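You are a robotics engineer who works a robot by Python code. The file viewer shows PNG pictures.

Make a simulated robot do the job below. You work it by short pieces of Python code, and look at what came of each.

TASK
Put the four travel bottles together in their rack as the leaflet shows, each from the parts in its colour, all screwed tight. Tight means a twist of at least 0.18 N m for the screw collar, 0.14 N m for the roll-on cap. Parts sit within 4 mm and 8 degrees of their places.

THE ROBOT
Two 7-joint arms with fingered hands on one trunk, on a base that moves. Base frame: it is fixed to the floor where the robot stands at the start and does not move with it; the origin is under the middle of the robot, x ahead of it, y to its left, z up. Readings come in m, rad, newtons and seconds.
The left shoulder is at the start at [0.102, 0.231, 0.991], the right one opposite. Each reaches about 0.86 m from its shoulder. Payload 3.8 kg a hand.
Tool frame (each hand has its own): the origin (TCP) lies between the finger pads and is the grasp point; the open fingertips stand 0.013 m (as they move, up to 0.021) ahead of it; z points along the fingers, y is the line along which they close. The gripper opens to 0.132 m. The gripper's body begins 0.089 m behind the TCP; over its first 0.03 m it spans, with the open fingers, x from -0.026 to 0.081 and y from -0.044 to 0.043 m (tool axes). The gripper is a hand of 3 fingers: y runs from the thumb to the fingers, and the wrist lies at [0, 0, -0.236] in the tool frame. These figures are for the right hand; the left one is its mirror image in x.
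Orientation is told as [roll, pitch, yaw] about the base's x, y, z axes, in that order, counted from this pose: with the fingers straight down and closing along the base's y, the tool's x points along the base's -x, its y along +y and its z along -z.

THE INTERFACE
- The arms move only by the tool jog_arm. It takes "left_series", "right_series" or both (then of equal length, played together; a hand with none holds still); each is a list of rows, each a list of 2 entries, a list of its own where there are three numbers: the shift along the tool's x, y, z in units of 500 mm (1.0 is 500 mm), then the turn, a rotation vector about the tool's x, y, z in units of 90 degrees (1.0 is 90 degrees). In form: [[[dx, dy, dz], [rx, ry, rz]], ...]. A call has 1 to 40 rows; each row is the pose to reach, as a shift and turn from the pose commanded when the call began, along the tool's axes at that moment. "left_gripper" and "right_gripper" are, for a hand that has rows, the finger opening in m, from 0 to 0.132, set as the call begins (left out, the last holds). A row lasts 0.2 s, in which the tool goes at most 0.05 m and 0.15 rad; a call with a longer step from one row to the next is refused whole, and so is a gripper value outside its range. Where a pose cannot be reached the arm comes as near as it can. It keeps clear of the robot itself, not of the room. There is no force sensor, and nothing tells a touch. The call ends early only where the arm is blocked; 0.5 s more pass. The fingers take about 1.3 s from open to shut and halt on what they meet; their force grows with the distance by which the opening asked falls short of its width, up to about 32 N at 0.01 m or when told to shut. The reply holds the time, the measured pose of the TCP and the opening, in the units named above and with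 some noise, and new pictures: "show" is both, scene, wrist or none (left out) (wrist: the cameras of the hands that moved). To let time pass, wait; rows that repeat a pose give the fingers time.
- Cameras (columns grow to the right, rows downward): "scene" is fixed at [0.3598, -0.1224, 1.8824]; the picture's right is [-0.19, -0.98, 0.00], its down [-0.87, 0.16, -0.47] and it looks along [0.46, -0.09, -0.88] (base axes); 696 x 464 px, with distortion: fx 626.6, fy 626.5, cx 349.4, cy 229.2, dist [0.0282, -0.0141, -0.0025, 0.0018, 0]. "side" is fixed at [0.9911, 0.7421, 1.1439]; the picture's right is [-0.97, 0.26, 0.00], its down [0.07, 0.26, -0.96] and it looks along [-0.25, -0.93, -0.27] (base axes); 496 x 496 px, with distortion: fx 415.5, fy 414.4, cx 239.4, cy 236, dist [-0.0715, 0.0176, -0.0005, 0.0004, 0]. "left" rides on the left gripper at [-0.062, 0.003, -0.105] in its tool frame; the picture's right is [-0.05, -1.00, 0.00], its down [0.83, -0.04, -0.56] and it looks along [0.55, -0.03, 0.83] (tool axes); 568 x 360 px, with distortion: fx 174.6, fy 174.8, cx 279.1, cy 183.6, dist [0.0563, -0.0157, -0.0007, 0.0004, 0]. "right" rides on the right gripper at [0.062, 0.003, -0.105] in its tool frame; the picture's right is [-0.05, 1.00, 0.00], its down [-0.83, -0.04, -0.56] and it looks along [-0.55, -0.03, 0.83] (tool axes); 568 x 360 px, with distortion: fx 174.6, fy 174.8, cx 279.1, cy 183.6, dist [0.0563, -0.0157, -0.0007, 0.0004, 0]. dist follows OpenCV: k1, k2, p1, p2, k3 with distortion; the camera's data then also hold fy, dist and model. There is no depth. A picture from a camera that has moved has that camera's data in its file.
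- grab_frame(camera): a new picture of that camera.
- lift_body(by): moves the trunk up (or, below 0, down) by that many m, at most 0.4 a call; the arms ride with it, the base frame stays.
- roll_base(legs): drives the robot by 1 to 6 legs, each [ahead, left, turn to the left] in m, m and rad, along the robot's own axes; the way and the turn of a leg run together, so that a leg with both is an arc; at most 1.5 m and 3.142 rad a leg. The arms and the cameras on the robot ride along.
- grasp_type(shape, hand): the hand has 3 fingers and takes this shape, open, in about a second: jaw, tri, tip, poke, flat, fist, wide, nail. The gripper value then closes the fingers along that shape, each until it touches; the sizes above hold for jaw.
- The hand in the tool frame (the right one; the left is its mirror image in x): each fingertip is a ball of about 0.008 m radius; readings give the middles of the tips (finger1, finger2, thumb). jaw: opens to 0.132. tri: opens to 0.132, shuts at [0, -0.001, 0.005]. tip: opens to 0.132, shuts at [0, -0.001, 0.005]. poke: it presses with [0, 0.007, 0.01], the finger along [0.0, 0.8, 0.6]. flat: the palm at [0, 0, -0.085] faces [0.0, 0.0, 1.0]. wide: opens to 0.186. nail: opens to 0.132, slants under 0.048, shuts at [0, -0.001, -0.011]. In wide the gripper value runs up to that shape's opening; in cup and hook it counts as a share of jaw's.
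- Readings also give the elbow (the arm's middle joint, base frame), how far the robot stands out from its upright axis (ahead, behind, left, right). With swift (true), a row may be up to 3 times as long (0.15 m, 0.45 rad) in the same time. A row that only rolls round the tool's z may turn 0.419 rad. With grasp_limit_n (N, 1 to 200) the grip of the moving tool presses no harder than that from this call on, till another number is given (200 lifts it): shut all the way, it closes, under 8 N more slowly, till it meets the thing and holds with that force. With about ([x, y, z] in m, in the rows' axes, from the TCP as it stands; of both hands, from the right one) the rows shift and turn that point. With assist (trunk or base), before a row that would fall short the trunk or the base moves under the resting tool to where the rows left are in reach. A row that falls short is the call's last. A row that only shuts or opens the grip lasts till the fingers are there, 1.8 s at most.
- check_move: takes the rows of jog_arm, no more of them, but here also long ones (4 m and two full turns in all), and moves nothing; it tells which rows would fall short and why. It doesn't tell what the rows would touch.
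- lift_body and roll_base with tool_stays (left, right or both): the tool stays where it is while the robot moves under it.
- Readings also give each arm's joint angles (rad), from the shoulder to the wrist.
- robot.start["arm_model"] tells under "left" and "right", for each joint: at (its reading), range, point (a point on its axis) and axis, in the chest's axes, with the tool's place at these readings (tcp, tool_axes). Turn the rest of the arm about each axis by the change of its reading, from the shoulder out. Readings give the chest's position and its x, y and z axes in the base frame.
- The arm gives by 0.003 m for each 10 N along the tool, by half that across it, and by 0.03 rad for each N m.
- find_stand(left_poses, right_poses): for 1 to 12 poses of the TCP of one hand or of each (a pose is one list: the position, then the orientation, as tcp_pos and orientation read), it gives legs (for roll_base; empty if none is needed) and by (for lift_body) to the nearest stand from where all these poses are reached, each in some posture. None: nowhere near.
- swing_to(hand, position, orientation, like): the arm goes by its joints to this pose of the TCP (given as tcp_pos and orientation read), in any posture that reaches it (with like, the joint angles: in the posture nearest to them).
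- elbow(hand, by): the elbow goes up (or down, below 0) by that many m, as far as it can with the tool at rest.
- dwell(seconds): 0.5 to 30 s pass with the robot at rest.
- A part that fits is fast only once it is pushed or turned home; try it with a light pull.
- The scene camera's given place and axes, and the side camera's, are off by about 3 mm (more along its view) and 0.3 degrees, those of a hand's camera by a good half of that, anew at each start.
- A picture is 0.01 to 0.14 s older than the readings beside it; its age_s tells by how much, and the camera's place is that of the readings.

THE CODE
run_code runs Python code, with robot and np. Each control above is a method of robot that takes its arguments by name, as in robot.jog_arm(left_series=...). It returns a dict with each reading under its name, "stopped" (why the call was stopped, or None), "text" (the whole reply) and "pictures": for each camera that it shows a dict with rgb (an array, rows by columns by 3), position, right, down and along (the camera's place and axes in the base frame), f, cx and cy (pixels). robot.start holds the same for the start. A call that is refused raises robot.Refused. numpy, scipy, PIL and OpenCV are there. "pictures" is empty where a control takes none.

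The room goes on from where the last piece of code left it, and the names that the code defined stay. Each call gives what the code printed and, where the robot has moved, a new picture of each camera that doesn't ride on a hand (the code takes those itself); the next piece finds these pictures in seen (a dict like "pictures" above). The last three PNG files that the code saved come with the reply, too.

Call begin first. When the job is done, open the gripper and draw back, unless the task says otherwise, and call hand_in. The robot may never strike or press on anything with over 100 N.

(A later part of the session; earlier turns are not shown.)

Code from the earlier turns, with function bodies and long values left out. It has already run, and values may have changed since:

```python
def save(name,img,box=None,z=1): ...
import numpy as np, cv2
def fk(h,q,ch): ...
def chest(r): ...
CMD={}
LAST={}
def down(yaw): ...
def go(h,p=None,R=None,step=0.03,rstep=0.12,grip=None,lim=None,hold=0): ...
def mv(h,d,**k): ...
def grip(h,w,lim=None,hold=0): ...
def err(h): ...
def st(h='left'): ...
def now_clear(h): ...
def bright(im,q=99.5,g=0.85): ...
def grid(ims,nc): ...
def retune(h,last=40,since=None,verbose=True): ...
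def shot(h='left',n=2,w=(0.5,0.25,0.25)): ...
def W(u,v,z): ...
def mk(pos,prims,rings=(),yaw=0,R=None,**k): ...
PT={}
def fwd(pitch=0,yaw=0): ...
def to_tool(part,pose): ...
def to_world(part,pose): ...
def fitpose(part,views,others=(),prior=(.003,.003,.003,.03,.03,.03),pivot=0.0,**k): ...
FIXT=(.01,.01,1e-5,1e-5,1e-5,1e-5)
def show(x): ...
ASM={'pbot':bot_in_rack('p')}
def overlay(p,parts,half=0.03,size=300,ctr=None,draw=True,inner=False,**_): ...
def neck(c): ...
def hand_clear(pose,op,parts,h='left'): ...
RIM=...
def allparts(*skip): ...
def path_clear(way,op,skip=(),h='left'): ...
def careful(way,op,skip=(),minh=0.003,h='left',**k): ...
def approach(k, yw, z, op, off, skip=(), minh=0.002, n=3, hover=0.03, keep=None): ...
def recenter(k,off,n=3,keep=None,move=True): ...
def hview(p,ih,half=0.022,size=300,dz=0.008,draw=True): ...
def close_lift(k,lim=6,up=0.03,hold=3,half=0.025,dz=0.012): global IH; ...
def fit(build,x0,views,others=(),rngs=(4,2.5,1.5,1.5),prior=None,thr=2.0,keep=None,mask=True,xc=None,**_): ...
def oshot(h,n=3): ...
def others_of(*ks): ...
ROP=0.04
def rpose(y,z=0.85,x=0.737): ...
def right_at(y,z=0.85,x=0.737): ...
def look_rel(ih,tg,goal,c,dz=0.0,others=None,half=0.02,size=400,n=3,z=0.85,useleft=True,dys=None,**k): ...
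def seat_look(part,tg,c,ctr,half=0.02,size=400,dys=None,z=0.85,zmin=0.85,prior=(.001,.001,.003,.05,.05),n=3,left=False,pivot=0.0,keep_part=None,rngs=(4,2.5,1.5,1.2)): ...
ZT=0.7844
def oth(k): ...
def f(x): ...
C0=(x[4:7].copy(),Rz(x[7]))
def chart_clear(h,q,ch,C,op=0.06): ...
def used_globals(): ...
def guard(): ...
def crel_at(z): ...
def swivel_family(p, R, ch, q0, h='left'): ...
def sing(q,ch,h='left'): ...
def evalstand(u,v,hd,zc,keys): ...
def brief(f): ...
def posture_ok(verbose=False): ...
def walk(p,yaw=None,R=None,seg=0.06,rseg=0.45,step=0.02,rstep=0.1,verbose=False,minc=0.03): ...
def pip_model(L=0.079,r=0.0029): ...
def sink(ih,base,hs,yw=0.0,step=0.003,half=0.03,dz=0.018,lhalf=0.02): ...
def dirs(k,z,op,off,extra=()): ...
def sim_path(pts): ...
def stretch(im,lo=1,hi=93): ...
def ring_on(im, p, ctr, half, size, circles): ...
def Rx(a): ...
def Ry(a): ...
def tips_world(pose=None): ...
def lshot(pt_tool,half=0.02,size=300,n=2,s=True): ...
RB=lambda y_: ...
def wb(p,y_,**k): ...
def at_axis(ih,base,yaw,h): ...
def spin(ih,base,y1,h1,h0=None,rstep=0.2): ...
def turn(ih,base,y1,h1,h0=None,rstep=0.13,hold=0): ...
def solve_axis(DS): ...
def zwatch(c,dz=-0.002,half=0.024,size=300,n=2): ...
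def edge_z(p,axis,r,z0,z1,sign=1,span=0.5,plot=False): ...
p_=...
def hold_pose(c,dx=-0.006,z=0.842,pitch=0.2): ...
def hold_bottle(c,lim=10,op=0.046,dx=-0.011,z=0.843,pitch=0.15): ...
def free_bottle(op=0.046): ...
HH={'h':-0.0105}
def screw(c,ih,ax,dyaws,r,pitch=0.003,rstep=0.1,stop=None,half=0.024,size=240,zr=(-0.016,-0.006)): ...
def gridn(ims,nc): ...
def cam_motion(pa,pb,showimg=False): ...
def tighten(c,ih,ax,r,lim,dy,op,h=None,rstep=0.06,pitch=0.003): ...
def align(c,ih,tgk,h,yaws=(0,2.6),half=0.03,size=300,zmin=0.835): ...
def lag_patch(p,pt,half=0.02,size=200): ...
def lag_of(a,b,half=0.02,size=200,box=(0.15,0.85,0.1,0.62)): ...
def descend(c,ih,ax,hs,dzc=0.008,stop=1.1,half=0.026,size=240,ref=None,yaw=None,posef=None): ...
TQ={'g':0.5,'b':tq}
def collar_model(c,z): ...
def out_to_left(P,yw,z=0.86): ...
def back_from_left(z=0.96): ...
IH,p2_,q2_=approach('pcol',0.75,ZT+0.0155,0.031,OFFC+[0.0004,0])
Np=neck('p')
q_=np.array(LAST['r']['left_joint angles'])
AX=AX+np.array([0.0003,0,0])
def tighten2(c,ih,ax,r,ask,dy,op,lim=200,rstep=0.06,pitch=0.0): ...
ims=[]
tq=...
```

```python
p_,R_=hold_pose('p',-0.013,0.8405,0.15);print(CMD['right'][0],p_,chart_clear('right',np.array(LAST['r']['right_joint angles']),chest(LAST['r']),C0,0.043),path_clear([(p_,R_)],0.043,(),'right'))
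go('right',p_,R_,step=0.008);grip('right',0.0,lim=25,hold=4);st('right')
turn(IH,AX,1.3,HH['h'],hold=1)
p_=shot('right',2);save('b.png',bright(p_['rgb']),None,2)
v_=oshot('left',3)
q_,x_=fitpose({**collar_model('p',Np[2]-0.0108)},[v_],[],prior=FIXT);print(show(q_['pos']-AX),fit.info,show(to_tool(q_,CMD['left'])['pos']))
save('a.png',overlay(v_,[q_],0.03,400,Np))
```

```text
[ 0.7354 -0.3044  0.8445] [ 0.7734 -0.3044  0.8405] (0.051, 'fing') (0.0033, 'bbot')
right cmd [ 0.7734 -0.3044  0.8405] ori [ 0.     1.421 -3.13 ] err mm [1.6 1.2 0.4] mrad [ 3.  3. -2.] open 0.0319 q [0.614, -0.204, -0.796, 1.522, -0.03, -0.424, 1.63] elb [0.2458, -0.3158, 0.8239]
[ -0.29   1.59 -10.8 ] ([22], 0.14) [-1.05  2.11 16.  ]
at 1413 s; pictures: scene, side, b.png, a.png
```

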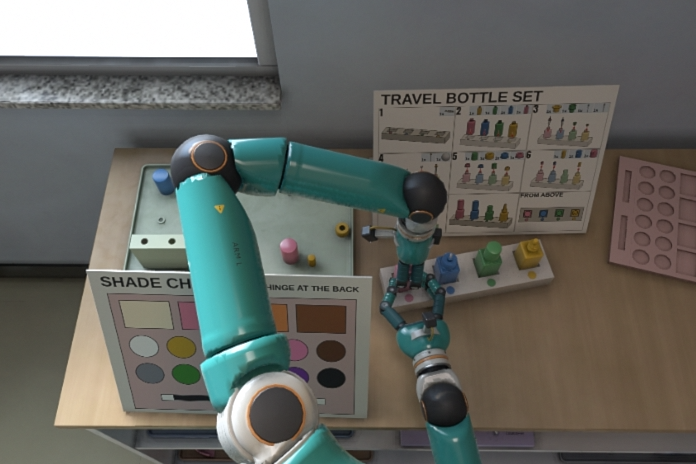

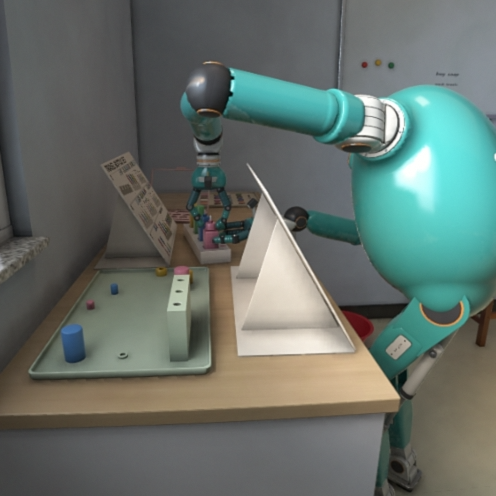

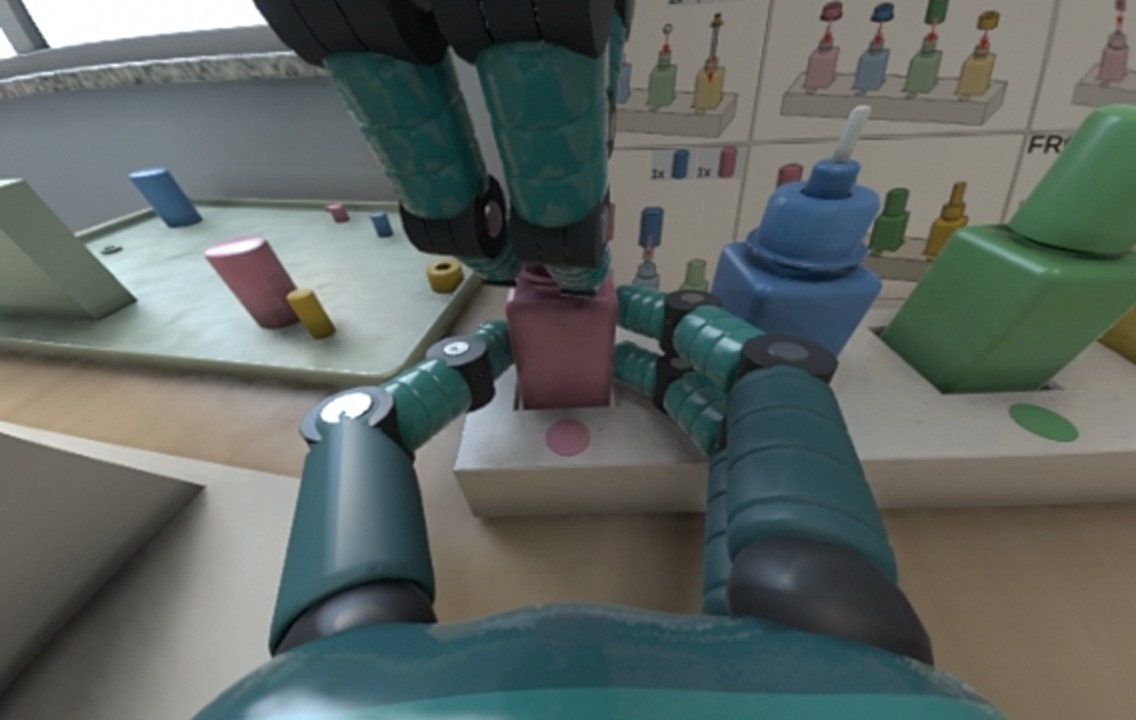

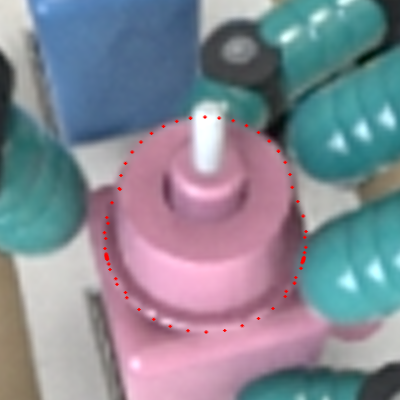

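```python
AX=AX+np.array([0.0,0.002,0]);turn(IH,AX,1.3,HH['h'],hold=1);ims=[]
for k_ in range(3):
    tq,sh,i_=tighten2('p',IH,AX,0.016,0.0,-0.35,0.030,lim=20);ims.append(i_)
    if tq>0.33: break
TQ['p']=tq
save('a.png',gridn(ims,3))
```

```text
ask 0.0 yaw 0.95 torque 0.264 (0.254) rot [ 0.3 -1.5 -7.9] shift [-0.16  0.01 -0.01] (112, 88) edge -13.46 
    tips [[-12.8, 15.6, 5.0], [11.7, 18.0, 4.8], [-0.3, -17.6, 4.0]] -> [[-12.2, 15.9, 4.2], [11.7, 18.0, 4.8], [-0.3, -17.6, 4.0]] err [ 0.  2. 10.]
ask 0.0 yaw 0.60 torque 0.369 (0.387) rot [ -0.5  -2.5 -11.1] shift [-0.03  0.3   1.4 ] (146, 125) edge -10.98 
    tips [[-11.7, 16.8, 4.6], [12.3, 18.2, 5.3], [-0.3, -16.8, 4.2]] -> [[-11.7, 16.8, 4.6], [11.8, 15.8, 5.1], [-0.3, -16.8, 4.2]] err [4. 5. 7.]
at 1423 s; pictures: scene, side, a.png
```

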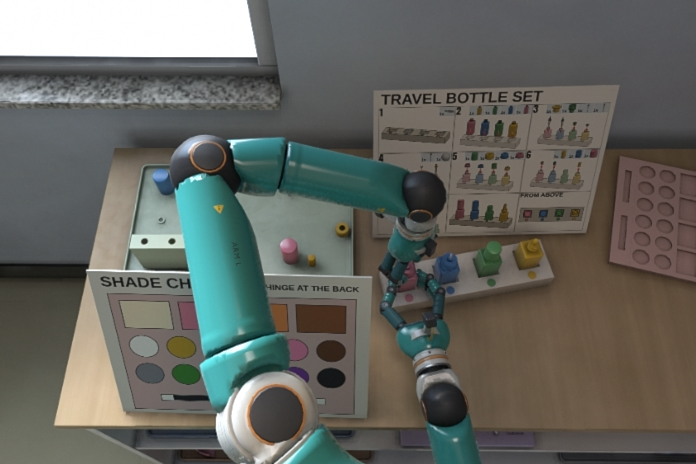

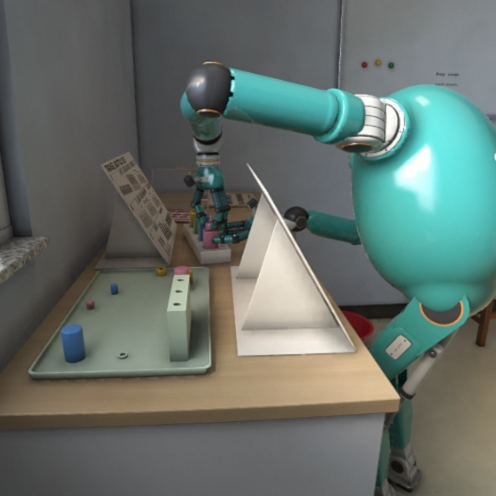

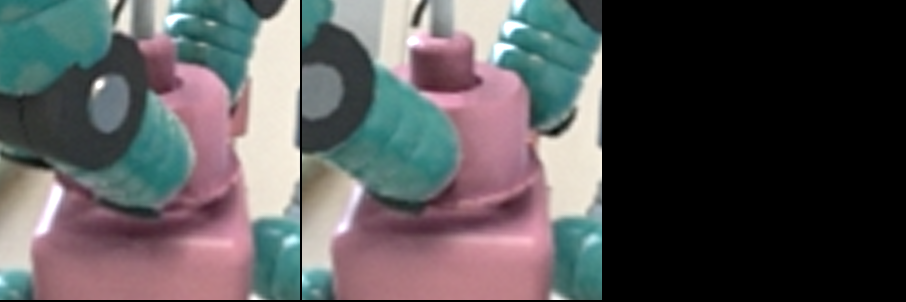

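```python
guard()
grip('left',0.034,lim=200)
mv('left',[0,0,0.04],step=0.008)
grip('right',0.043,lim=200,hold=2);p_,R_=CMD['right'];go('right',p_-np.array([0.04,0.0,-0.004]),R_,step=0.01);grip('right',ROP)
go('right',*rpose(-0.3124,0.85,0.737),step=0.01)
walk(np.r_[CMD['left'][0][:2],0.96],0.3)
ASM['pcol']=collar_model('p',Np[2]-0.0108)
q_,i2=seat_look(ASM['pcol'],[ASM['pbot'],ASM['ppump']],'p',Np+[0,0,0.0],half=0.028,size=300);ASM['pcol']=q_
save('b.png',gridn(i2,4))
go('right',np.array([0.70,-0.47,0.87]),fwd(0,0),step=0.03)
print([d_ for d_ in dirs('ycol',ZT+0.016,0.034,(0.006,0)) if d_[1]>-1])
walk(W(0.87,-0.10,0.965),0.8);walk(W(0.92,-0.03,0.93),1.09)
Py=PT['ycol']['pos']
walk(np.r_[(Py-down(1.09)@[0.006,0,0])[:2],0.87],1.09)
print(careful([(np.r_[CMD['left'][0][:2],0.83],down(1.09))],0.034,('ycol',),0.003,step=0.01))
v_=shot('left',3);q_,x_=fitpose(PT['ycol'],[v_],oth('ycol'),prior=FIXT);print(show(x_[:2]),fit.info)
save('a.png',grid([overlay(v_,[q_]+[RIM['rimR']],0.035,500,Py+[0,0,0.008],draw=d_) for d_ in(0,1)],2))
```

```text
q [ 1.84  1.6  -1.41  2.04 -1.34  1.46  0.53] elb z 1.223 (0.051, 'fing')
part at [ -0.11  -0.34 -10.43] axis [27.64  3.64] views [-0.08  1.55 -0.43 -3.02  1.51 -0.18] ([72, 18, 72, 61, 2, 75], 0.2)
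[(-30, -0.2, 'rimR'), (-15, -0.3, 'rimR'), (60, 2.8, 'rimR'), (75, 1.2, 'rimR')]
  q [ 1.79  1.76 -1.41  2.   -1.32  1.46  0.83] elb z 1.227 (0.065, 'fing')
  q [ 1.66  1.88 -1.46  1.89 -1.34  1.35  0.85] elb z 1.224 (0.11, 'upper')
  q [ 1.55  1.78 -1.51  1.75 -1.37  1.21  0.77] elb z 1.208 (0.093, 'upper')
(0.0251, 'rimR')
[-0.23  0.42] ([94], 0.29)
at 1439 s; pictures: scene, side, b.png, a.png
```

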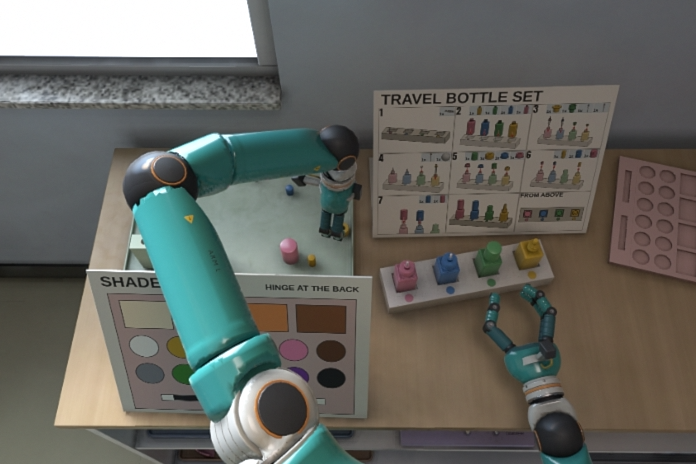

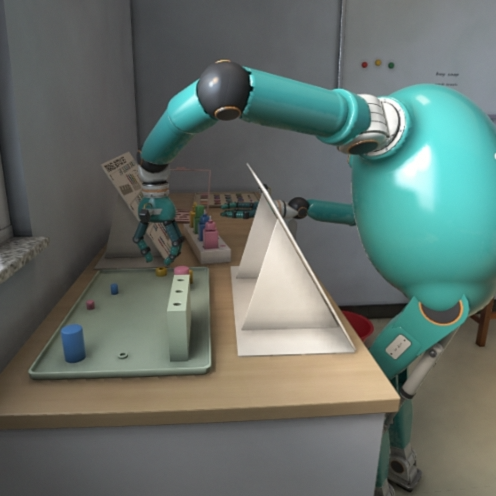

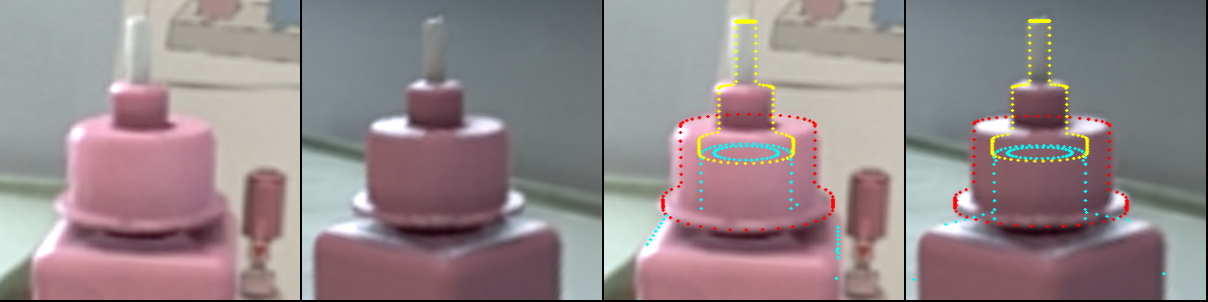

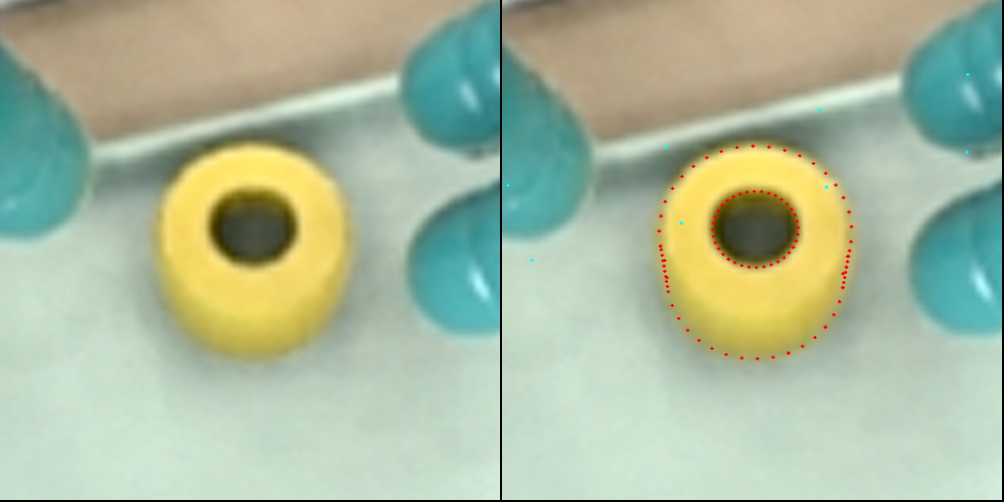

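```python
IH,p2_,q2_=approach('ycol',1.09,ZT+0.016,0.032,np.array([0.0063,0.0]),minh=0.0015)
ims=[hview(p2_,IH,0.03,300,0.008)]
grip('left',0.0185,lim=4,hold=4);print(LAST['r']['left_fingertips']);ims.append(hview(shot('left',2),IH,0.03,300,0.008))
mv('left',[0,0,0.003],step=0.001);ims.append(hview(shot('left',2),IH,0.03,300,0.008))
mv('left',W(0,0.03,0),step=0.004);ims.append(hview(shot('left',2),IH,0.03,300,0.008))
save('a.png',grid(ims,4))
```

```text
clear (0.0257, 'rimR')
hover [-0.25  0.35] ([94], 0.31)
clear (0.0045, 'rimR')
in tool [ 6.84  0.17 15.82] ([94], 0.34) err [ 0.5 -0.4 -0.3]
[[-0.0123, 0.0159, 0.004], [0.0116, 0.02, 0.0051], [0.0001, -0.0184, 0.0038]]
at 1446 s; pictures: scene, side, a.png
```

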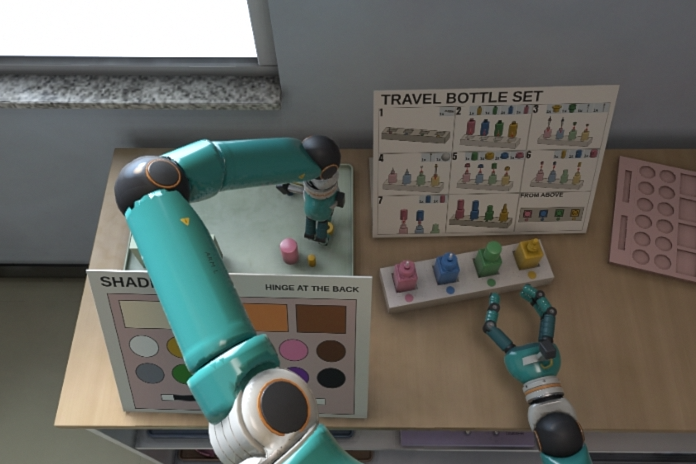

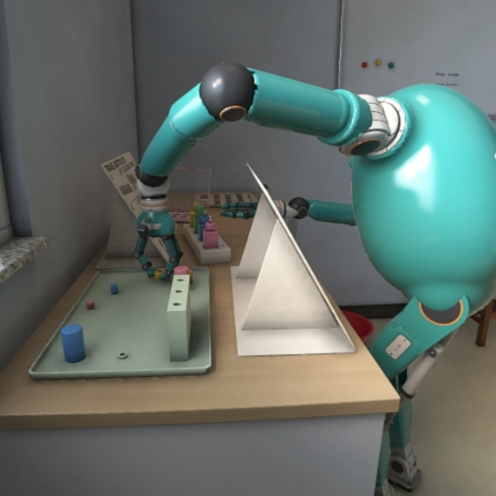

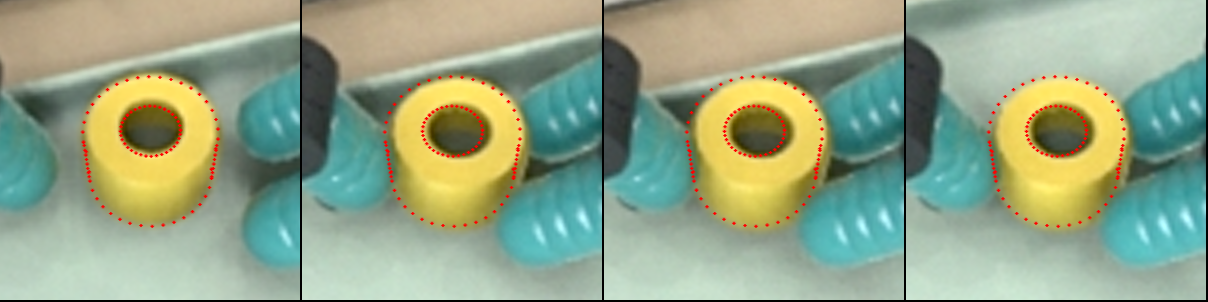

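```python
mv('left',[0,0,-0.003],step=0.001,hold=1);grip('left',0.033,hold=2)
PT['ycol']['pos']=np.r_[to_world(IH,CMD['left'])['pos'][:2],0.784]
PT['ycol']['prims']=[('cyl',0.0131,0,0.0155)]
mv('left',[0,0,0.001])
print(careful([(np.r_[(PT['ycol']['pos']-down(1.09)@[0.0007,0.0015,0])[:2],ZT+0.0165],down(1.09))],0.033,('ycol',),0.002,step=0.003))
IH,p2_,q2_=recenter('ycol',np.array([0.0007,0.0015]))
mv('left',[0,0,-0.001]);IH['pos']=IH['pos']-np.array([0,0,0.001])
ims=close_lift('ycol',lim=13,up=0.03,dz=0.010)
save('a.png',grid(ims,4))
```

```text
(0.016, 'ybulb')
in tool [ 0.34  2.18 16.34] ([93], 0.15) err [-0.2 -0.4 -1.4]
open 0.0173 [[-0.0123, 0.0173, 0.0059], [0.0118, 0.0173, 0.0049], [-0.0001, -0.0175, 0.0042]] 1451.6
open 0.0171 [[-0.0121, 0.0164, 0.0043], [0.0118, 0.0173, 0.0049], [-0.0001, -0.0175, 0.0042]]
shift [ 0.12  0.5   0.1   2.32 -5.14  0.  ] ([65], 0.15)
IH [ 0.15  1.59 15.24] [3.13 5.5 ]
at 1454 s; pictures: scene, side, a.png
```

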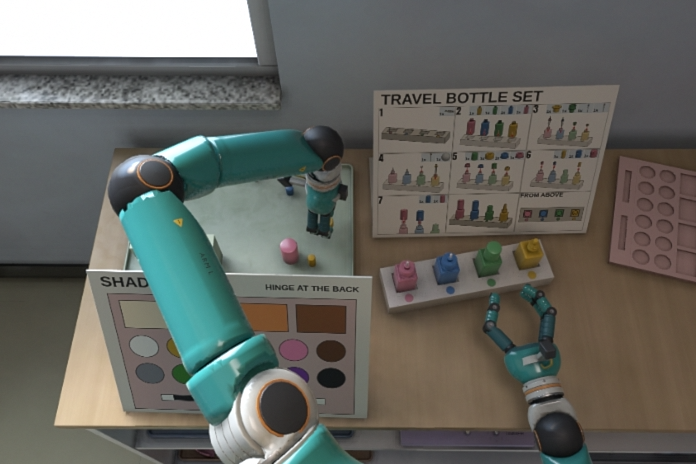

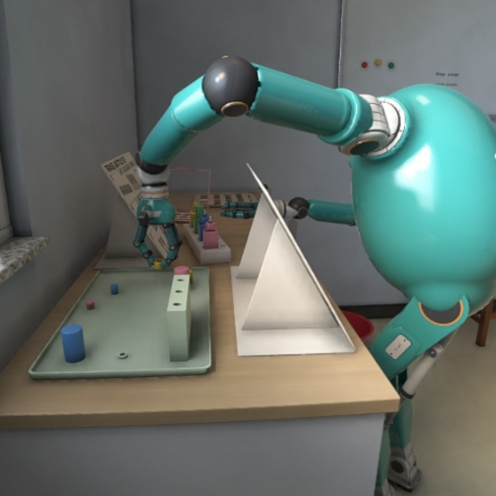

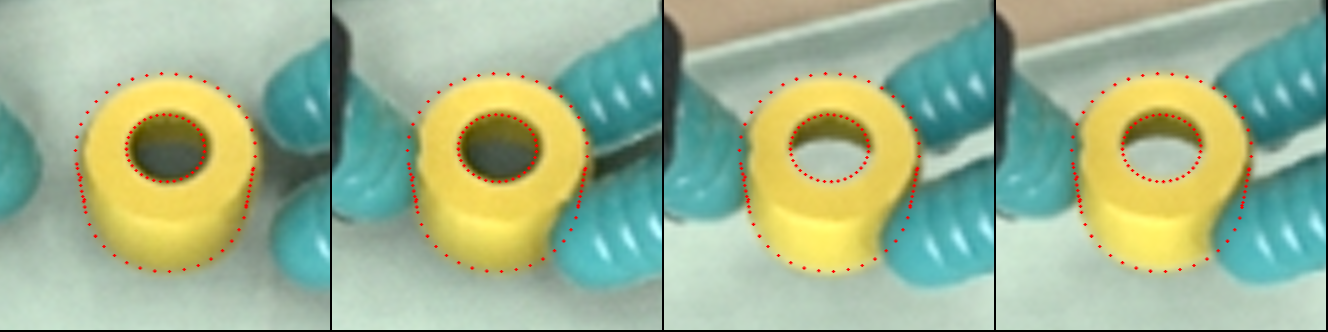

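```python
guard()
PT.pop('ycol',None)
walk(np.r_[CMD['left'][0][:2],0.90],1.09);walk(W(0.90,-0.02,0.955),0.7);walk(W(0.86,-0.12,0.96),0.2)
IH['R']=down(0).T;IH['pos']=np.array([0.0002,0.0016,0.0152]);IH['prims']=[('cyl',0.0128,0,0.0155)]
Ny=neck('y')
walk(np.r_[at_axis(IH,Ny,0,0)[0][:2],0.96],0.0)
walk(at_axis(IH,Ny,0,0.025)[0],0.0);retune('left')
walk(at_axis(IH,Ny,0,0.012)[0],0.0,step=0.005)
print([(round(y_,1),hand_clear(at_axis(IH,Ny,y_,-0.01),0.03,allparts('ybot','ypip','yins'))) for y_ in np.arange(-2.7,2.8,0.9)])
DS,ims=align('y',IH,('ybot','ypip'),0.012,yaws=(0,1.3,2.6))
a_,b_=solve_axis(DS);save('a.png',grid(ims,2));posture_ok(True);print(now_clear('left'))
```

```text
q [ 1.51  1.86 -1.41  1.77 -1.34  1.28  0.72] elb z 1.218 (0.104, 'upper')
  q [ 1.58  1.95 -1.3   1.98 -1.31  1.4   0.49] elb z 1.235 (0.097, 'fing')
  q [ 1.75  1.69 -1.34  2.   -1.34  1.48  0.29] elb z 1.219 (0.079, 'fing')
  q [ 1.9   0.85 -1.33  1.1  -1.45  1.61  0.06] elb z 1.178 (0.074, 'upper')
  q [ 1.84  0.83 -1.37  1.11 -1.47  1.52  0.06] elb z 1.163 (0.061, 'upper')
retune left 40 [-1.41  0.13 -0.86] [ 2.6  1.6 -4.9]
left cmd [ 0.7886 -0.5389  0.9048] ori [0. 0. 0.] err mm [1.3 0.6 0.9] mrad [-2. -1. -2.] open 0.017 q [2.204, 0.757, -2.182, 1.105, -0.84, 1.147, -0.099] elb [0.7415, -0.2614, 1.2435]
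  q [ 2.2   0.76 -2.18  1.1  -0.84  1.15 -0.1 ] elb z 1.244 (0.123, 'upper')
  q [ 2.2   0.76 -2.18  1.1  -0.84  1.15 -0.1 ] elb z 1.244 (0.123, 'upper')
[(np.float64(-2.7), (0.0229, 'gcap')), (np.float64(-1.8), (0.049, 'gbot')), (np.float64(-0.9), (0.0272, 'gcap')), (np.float64(-0.0), (0.0165, 'gcap')), (np.float64(0.9), (0.0266, 'gcap')), (np.float64(1.8), (0.0486, 'gbot')), (np.float64(2.7), (0.0228, 'gcap'))]
offset [ 0.84 -0.87  1.34] corr [ 0.08 -1.09  1.27 -0.83  0.63 -0.75 -1.22  0.97 -0.56] ([55, 32, 42, 75, 32, 36], 0.24) err [1.  0.6 0.6]
offset [ 1.3  -1.57  0.76] corr [ 0.72 -1.79  0.62 -1.95  0.69  0.06  0.23  0.3  -0.22] ([32, 33, 34, 19, 33, 39], 0.23) err [ 0.8 -0.1  0.6]
offset [ 1.79 -0.78  1.13] corr [ 1.2  -0.59  1.26 -0.08  0.28  0.06 -1.34  1.35  0.08] ([67, 32, 39, 24, 33, 33], 0.21) err [ 0.9 -0.3  0.4]
axis [ 1.291  -0.7866] in hand [ 0.533  -0.1829] res [-0.08 -0.1   0.03  0.22  0.06 -0.12]
  q [ 2.21  0.76 -2.2   1.12 -0.83  1.13  2.5 ] elb z 1.25 (0.126, 'upper')
(0.087, 'leaf', 'tip')
at 1479 s; pictures: scene, side, a.png
```

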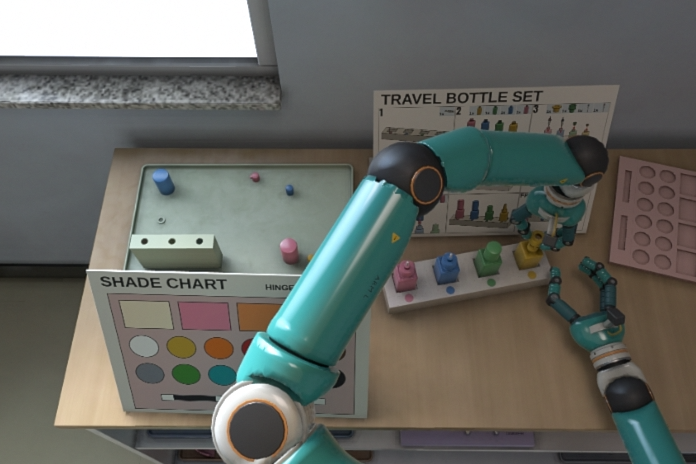

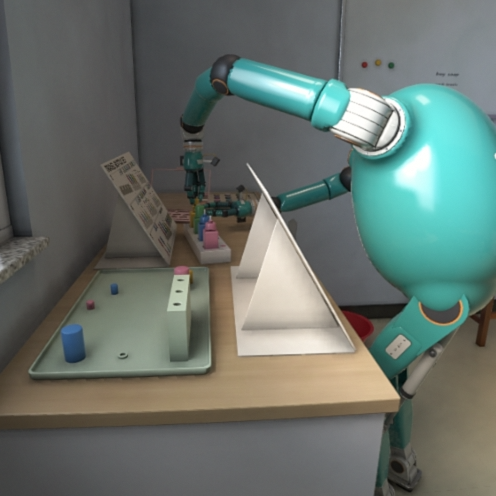

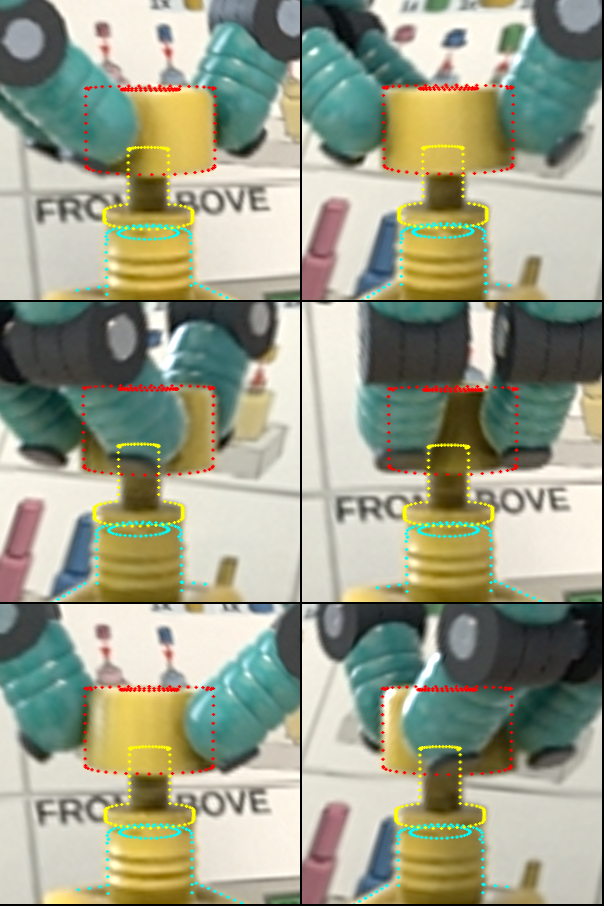

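```python
AX=Ny-np.r_[a_,0];IH['pos']=IH['pos']+np.r_[b_,-0.001]
turn(IH,AX,2.6,0.010,hold=1)
d_,i2=look_rel(IH,[ASM['ybot'],ASM['ypip']],Ny+[0,0,0.010],'y',half=0.03,size=300,useleft=False,others=others_of('ybot','ypip'))
if np.linalg.norm(d_[:2])>0.0005: AX=AX-0.6*np.r_[d_[:2],0]
ims=descend('y',IH,AX,[0.009,0.006,0.004,0.002,0.0,-0.0015,-0.003,-0.0045,-0.006,-0.0075,-0.009],stop=1.3)
save('a.png',gridn(ims,5))
```

```text
offset [-1.15  0.3   0.34] corr [-0.25 -1.02  0.53 -1.53  1.05 -0.14  0.19  0.54 -0.33] ([25, 32, 34, 64, 31, 34], 0.17) err [-0.3  1.4  0.1]
h 9.0 lag [ 0. -0.] 1.0 err [0.9 0.6 1.3] [[-11.7, 17.4, 5.3], [11.8, 17.3, 4.9], [-0.1, -17.5, 4.2]]
h 6.0 lag [0.07 0.71] 0.97 err [0.9 0.6 0.7] [[-11.7, 17.4, 5.3], [11.8, 17.3, 4.9], [-0.1, -17.5, 4.2]]
h 4.0 lag [0.02 0.24] 0.98 err [1.9 0.4 0.4] [[-11.7, 17.4, 5.3], [11.8, 17.3, 4.9], [-0.1, -17.5, 4.2]]
h 2.0 lag [0.05 0.53] 0.98 err [1.1 0.7 0.4] [[-11.7, 17.4, 5.3], [11.8, 17.3, 4.9], [-0.1, -17.5, 4.2]]
h 0.0 lag [0.05 0.4 ] 0.97 err [ 0.6  0.9 -0.9] [[-11.7, 17.4, 5.3], [11.8, 17.3, 4.9], [-0.1, -17.5, 4.2]]
h -1.5 lag [0.02 0.77] 0.94 err [ 0.5  1.2 -0.1] [[-11.7, 17.4, 5.3], [11.8, 17.3, 4.9], [-0.1, -17.5, 4.2]]
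h -3.0 lag [0.1  1.34] 0.98 err [ 0.4 -0.1 -0.3] [[-11.7, 17.4, 5.3], [11.8, 17.3, 4.9], [-0.1, -17.5, 4.2]]
at 1485 s; pictures: scene, side, a.png
```

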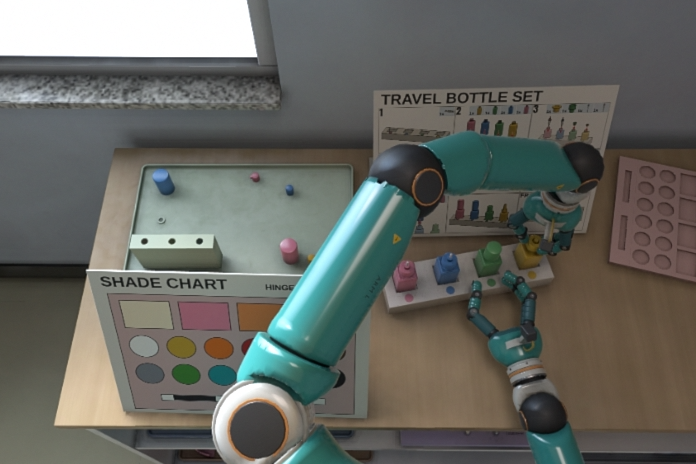

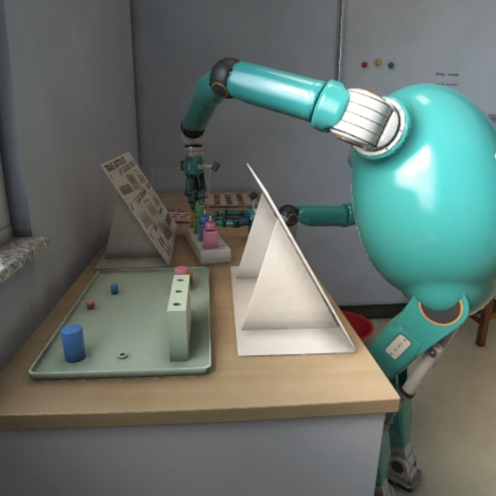

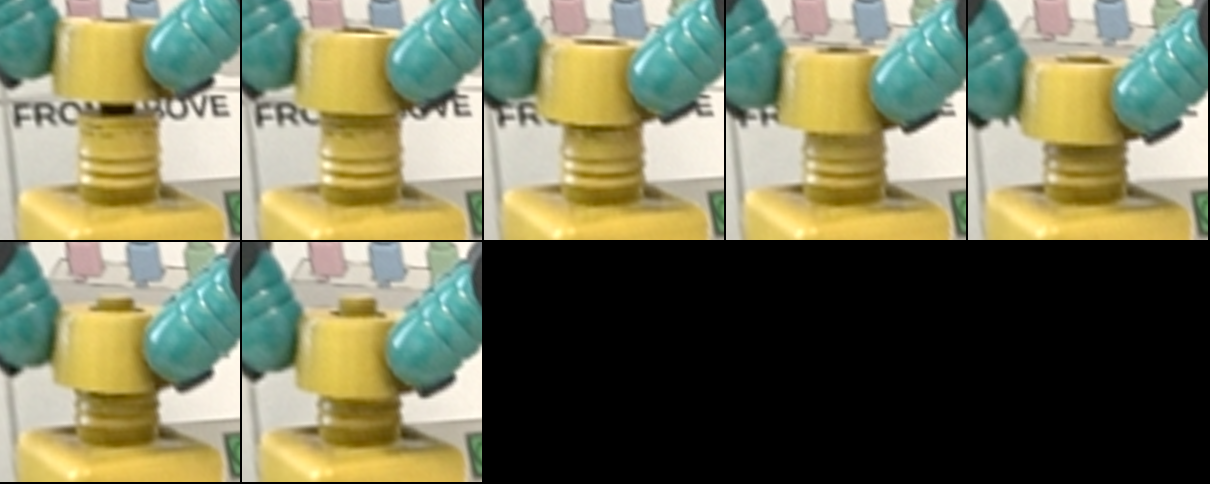

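```python
ims=descend('y',IH,AX,[-0.003,-0.004,-0.005,-0.006,-0.007,-0.008],stop=1.4)
save('a.png',gridn(ims,5))
```

```text
h -3.0 lag [ 0. -0.] 1.0 err [ 0.3 -0.1 -0.6] [[-11.7, 17.4, 5.3], [11.8, 17.3, 4.9], [-0.1, -17.5, 4.2]]
h -4.0 lag [ 0.08 -0.04] 0.98 err [0.8 0.9 2.2] [[-11.7, 17.4, 5.3], [11.8, 17.3, 4.9], [-0.1, -17.5, 4.2]]
h -5.0 lag [ 0.12 -0.06] 0.98 err [ 0.4 -0.   0.9] [[-11.7, 17.4, 5.3], [11.8, 17.3, 4.9], [-0.1, -17.5, 4.2]]
h -6.0 lag [ 0.17 -0.14] 0.98 err [ 1.5 -0.  -0. ] [[-11.7, 17.4, 5.3], [11.8, 17.3, 4.9], [-0.1, -17.5, 4.2]]
h -7.0 lag [ 0.51 -0.12] 0.98 err [ 0.9 -0.4  0.2] [[-11.7, 17.4, 5.3], [11.8, 17.3, 4.9], [-0.1, -17.5, 4.2]]
h -8.0 lag [0.67 0.82] 1.0 err [ 1.1 -0.5  1. ] [[-11.7, 17.4, 5.3], [11.8, 17.3, 4.9], [-0.1, -17.5, 4.2]]
at 1488 s; pictures: scene, side, a.png
```

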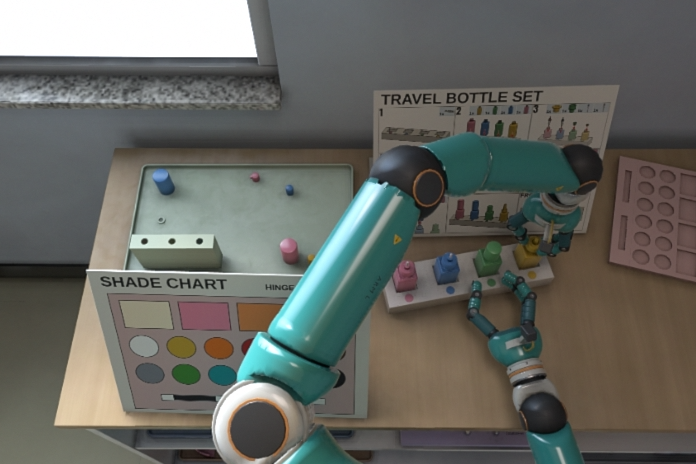

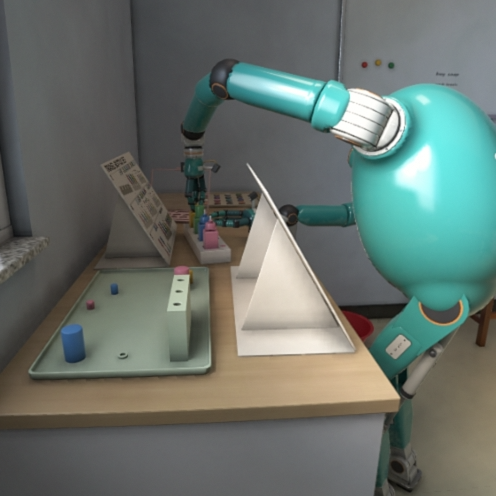

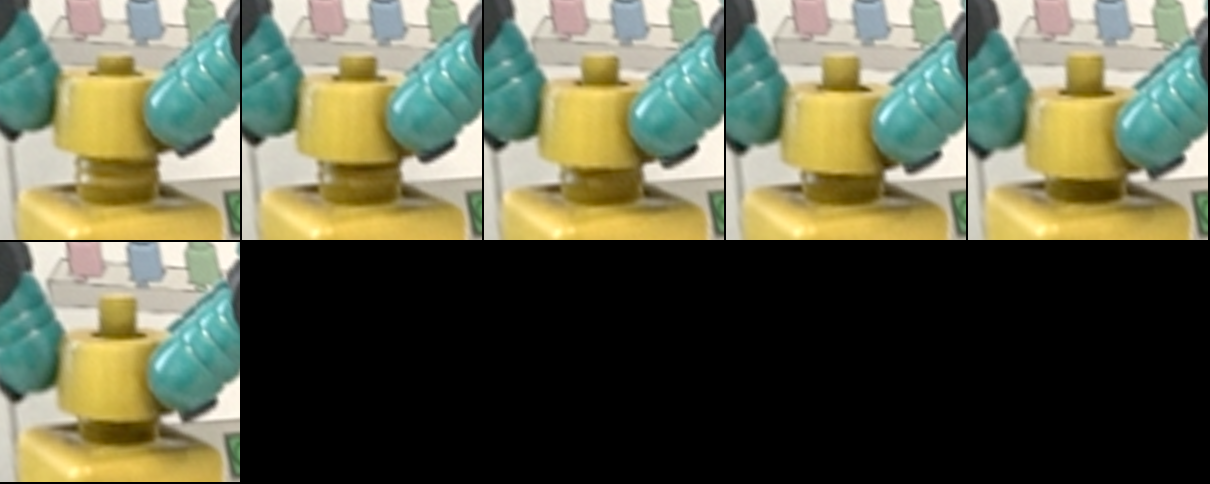

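```python
HH['h']=-0.0082
a_=hold_bottle('g',op=0.044,dx=-0.013)
ims=screw('y',IH,AX,[-0.001]+[-0.75]*6,0.0128,zr=(-0.016,-0.004))
tq,sh,i_=tighten('y',IH,AX,0.0128,13,-0.7,0.031,rstep=0.1);ims.append(i_)
save('a.png',gridn(ims,4));posture_ok(True)
```

```text
clear (0.0043, 'gbot')
(0.011, 'rack')
(0.0043, 'gbot')
right cmd [ 0.7751 -0.4583  0.843 ] ori [ 0.     1.421 -3.13 ] err mm [-0.5  1.1  0.3] mrad [ 1.  2. -5.] open 0.0327 q [0.944, 0.147, -0.799, 1.41, 0.339, -0.283, 1.752] elb [0.246, -0.4621, 0.8672]
[[0.0116, 0.025, 0.0054], [-0.0121, 0.025, 0.0047], [-0.0004, -0.024, 0.0039]]
yaw 2.60 h -8.2 [ 0.1 -0.3  1.5] [-1. -1.  2.] edge -7.84 tips [[-11.5, 15.7, 5.1], [11.8, 17.3, 4.9], [-0.1, -17.5, 4.2]] R [-0.5  1.2  0.3] q7 2.51
yaw 1.85 h -8.6 [0.5 0.3 2.2] [-1. -2.  3.] edge -8.15 tips [[-11.5, 15.7, 5.1], [11.8, 17.3, 4.9], [-0.1, -17.5, 4.2]] R [-0.5  1.1  0.3] q7 1.803
yaw 1.10 h -8.9 [ 1.6 -1.7  2.1] [-3.  3.  4.] edge -8.10 tips [[-11.5, 15.7, 5.1], [11.8, 17.3, 4.9], [-0.1, -17.5, 4.2]] R [-0.6  1.1  0.3] q7 1.073
yaw 0.35 h -9.3 [ 0.8 -0.2  0.9] [-4.  1.  5.] edge -8.42 tips [[-11.5, 15.7, 5.1], [11.8, 17.3, 4.9], [-0.1, -17.5, 4.2]] R [-0.6  1.1  0.3] q7 0.351
yaw -0.40 h -9.6 [ 1.5 -1.3  2.7] [-3.  0. -2.] edge -8.67 tips [[-11.5, 15.7, 5.1], [11.8, 17.3, 4.9], [-0.1, -17.5, 4.2]] R [-0.7  1.1  0.3] q7 -0.391
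yaw -1.15 h -10.0 [-0.1  0.2  1.9] [-5. -2.  1.] edge -9.09 tips [[-11.5, 15.7, 5.1], [11.8, 17.3, 4.9], [-0.1, -17.5, 4.2]] R [-0.6  1.   0.3] q7 -1.112
yaw -1.90 h -10.3 [-1.1  0.2  0.8] [-0. -3.  4.] edge -9.27 tips [[-11.5, 17.0, 5.8], [11.8, 17.3, 4.9], [-0.1, -17.5, 4.2]] R [-0.9  1.   0.3] q7 -1.847
lim 13 yaw -2.60 torque 0.044 rot [-0.2  1.2 -1.3] shift [-2.04 -1.21 -0.9 ] (144, 71) edge -9.82 tips [[-11.3, 17.4, 4.4], [12.0, 14.2, 4.1], [-0.1, -17.5, 4.2]] R [-0.6  1.1  0.3]
  q [ 1.92  0.84 -1.64  1.14 -1.32  1.34 -2.53] elb z 1.175 (0.071, 'upper')
at 1510 s; pictures: scene, side, a.png
```

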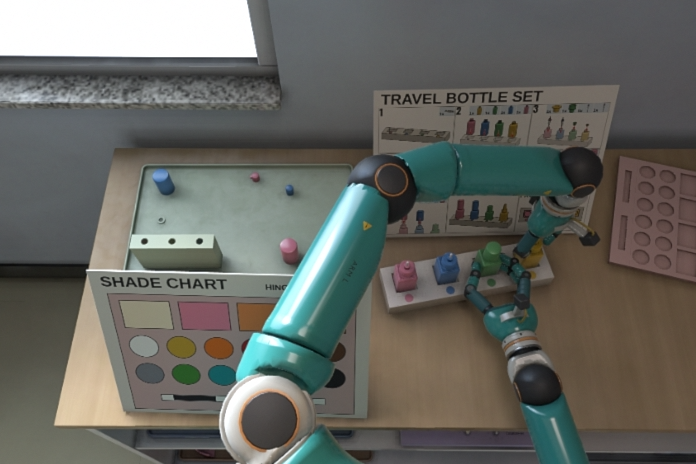

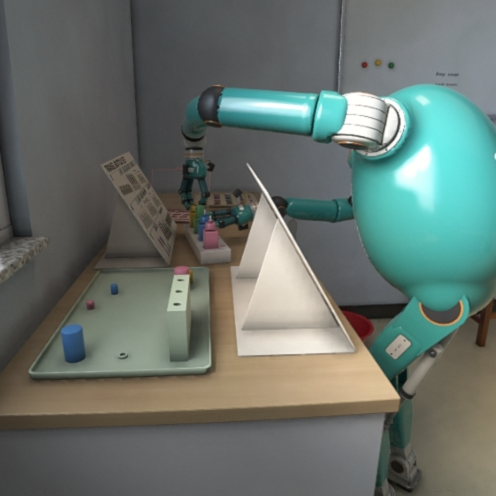

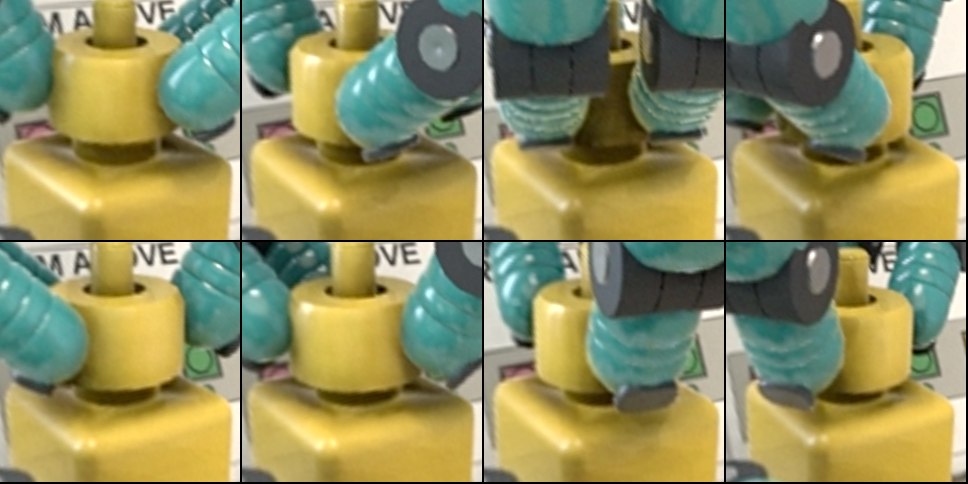

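```python
guard()
turn(IH,AX,-2.6,0.012);turn(IH,AX,1.3,0.012);posture_ok(True)
free_bottle()
right_at(-0.53,0.85)
a_=hold_bottle('y',lim=25,op=0.046,dx=-0.011,z=0.8405)
IH['pos']=np.array([0.0003,0.0015,0.0152]);HH['h']=-0.0092
turn(IH,AX,1.3,HH['h'],hold=1)
ycm=mk(np.r_[Ny[:2],Ny[2]-0.0092],[('cyl',0.0128,0,0.0155)],rings=[(0.0057,0.0155)],col='y*')
v_=oshot('left',3)
q_,x_=fitpose(ycm,[v_],[ASM['ypip']],prior=FIXT);t_=to_tool(q_,CMD['left'])['pos'];print(show(q_['pos']-AX),fit.info,show(t_))
save('a.png',overlay(v_,[q_],0.03,400,Ny))
```

```text
q [ 2.14  0.8  -2.03  1.12 -0.98  1.2   1.26] elb z 1.232 (0.115, 'upper')
clear (0.0039, 'rack')
(0.0084, 'rack')
(0.0039, 'rack')
right cmd [ 0.7774 -0.5373  0.8405] ori [ 0.     1.421 -3.13 ] err mm [-1.  -0.2 -1.1] mrad [4. 4. 4.] open 0.0339 q [1.157, 0.323, -0.979, 1.227, 0.553, -0.066, 1.857] elb [0.2489, -0.5288, 0.9202]
[[0.0121, 0.0242, 0.0047], [-0.0123, 0.0249, 0.0038], [-0.0001, -0.0221, 0.0026]]
[-0.66 -0.08 -9.2 ] ([66], 0.14) [ 0.55  2.12 15.2 ]
at 1530 s; pictures: scene, side, a.png
```

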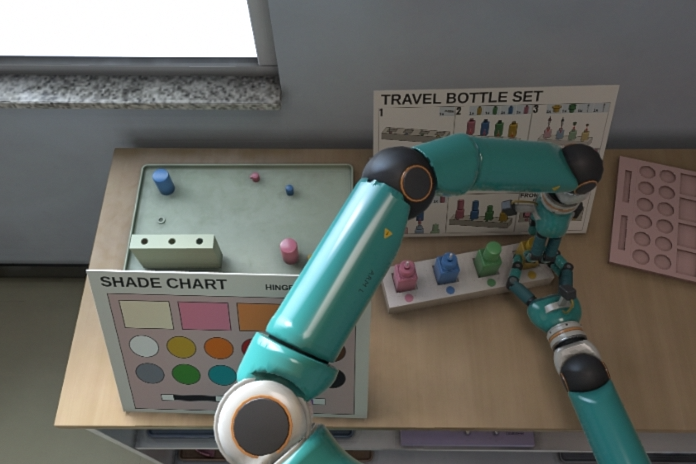

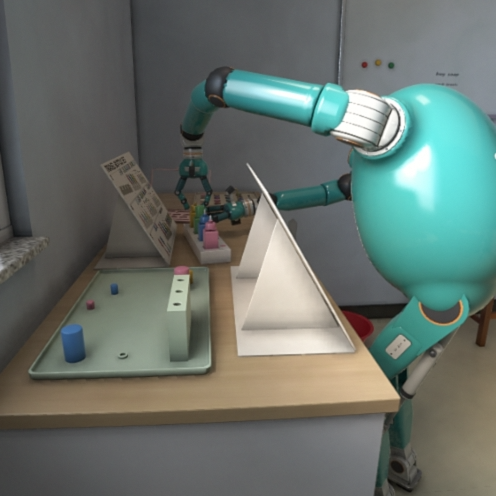

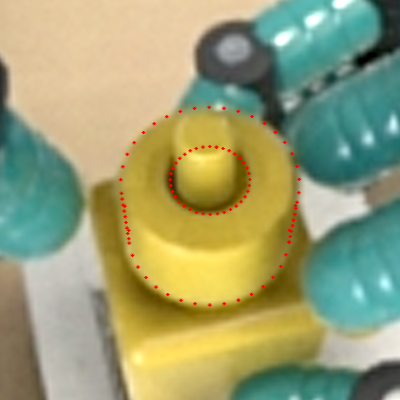

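```python
AX=AX+np.array([-0.0005,0,0]);ims=[];TQ['y']=[]
for k_ in range(6):
    tq,sh,i_=tighten2('y',IH,AX,0.0128,0.0,-0.35,0.031,lim=20,pitch=0.001);ims.append(i_);TQ['y'].append(tq)
    if tq>0.33: break
save('a.png',gridn(ims,3))
```

```text
ask 0.0 yaw 0.95 torque 0.471 (0.497) rot [  0.9  -1.6 -14.1] shift [ 0.03  0.81 -0.22] (133, 112) edge -14.86 
    tips [[-11.7, 15.5, 4.4], [11.9, 19.4, 4.5], [0.5, -16.6, 3.5]] -> [[-11.9, 16.2, 5.1], [11.8, 17.1, 4.9], [0.5, -16.6, 3.5]] err [-5. -0. 16.]
at 1535 s; pictures: scene, side, a.png
```

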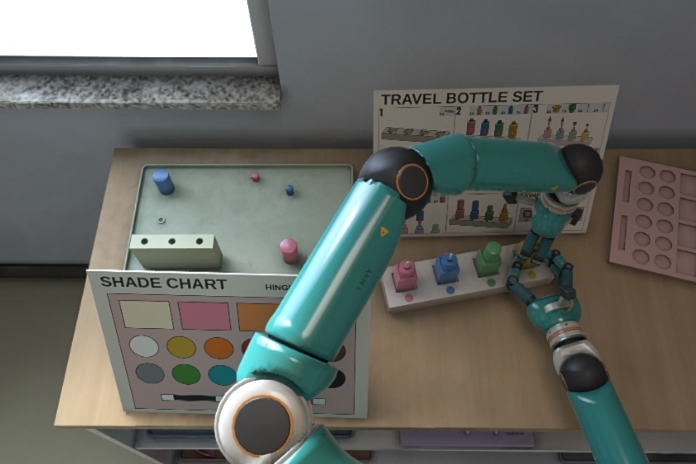

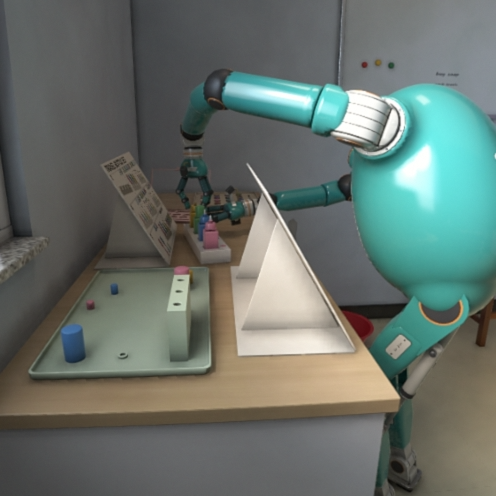

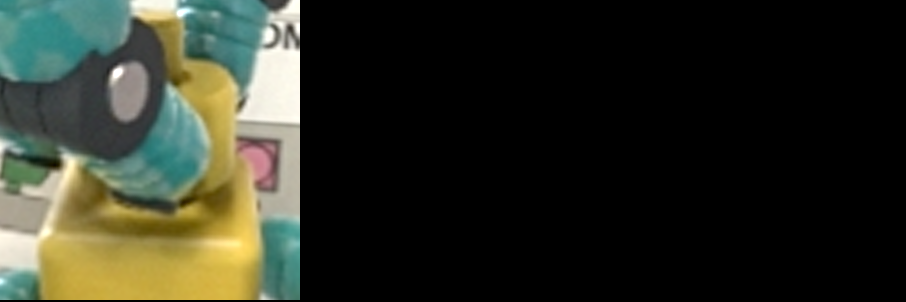

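```python
guard()
grip('left',0.034,lim=200)
mv('left',[0,0,0.04],step=0.008)
free_bottle()
walk(np.r_[CMD['left'][0][:2],0.97],0.3)
ASM['ycol']=ycm
q_,i2=seat_look(ASM['ycol'],[ASM['ybot'],ASM['ypip']],'y',Ny+[0,0,0.0],half=0.028,size=300);ASM['ycol']=q_
save('b.png',gridn(i2,4))
walk(W(0.87,-0.10,0.975),0.0)
right_at(-0.47,0.90,0.76)
p_=shot('right',4);save('a.png',bright(p_['rgb']),(130,0,450,200),4)
```

```text
q [ 2.16  0.85 -1.85  1.1  -1.08  1.38  0.29] elb z 1.247 (0.123, 'upper')
part at [-0.66  0.26 -8.78] axis [-5.16  1.93] views [-0.46 -0.46 -0.54 -0.91 -0.45 -1.06] ([75, 7, 34, 74, 8, 33], 0.2)
  q [ 2.32  1.76 -1.97  1.99 -1.29  1.4   0.  ] elb z 1.25 (0.088, 'hand')
at 1553 s; pictures: scene, side, b.png, a.png
```

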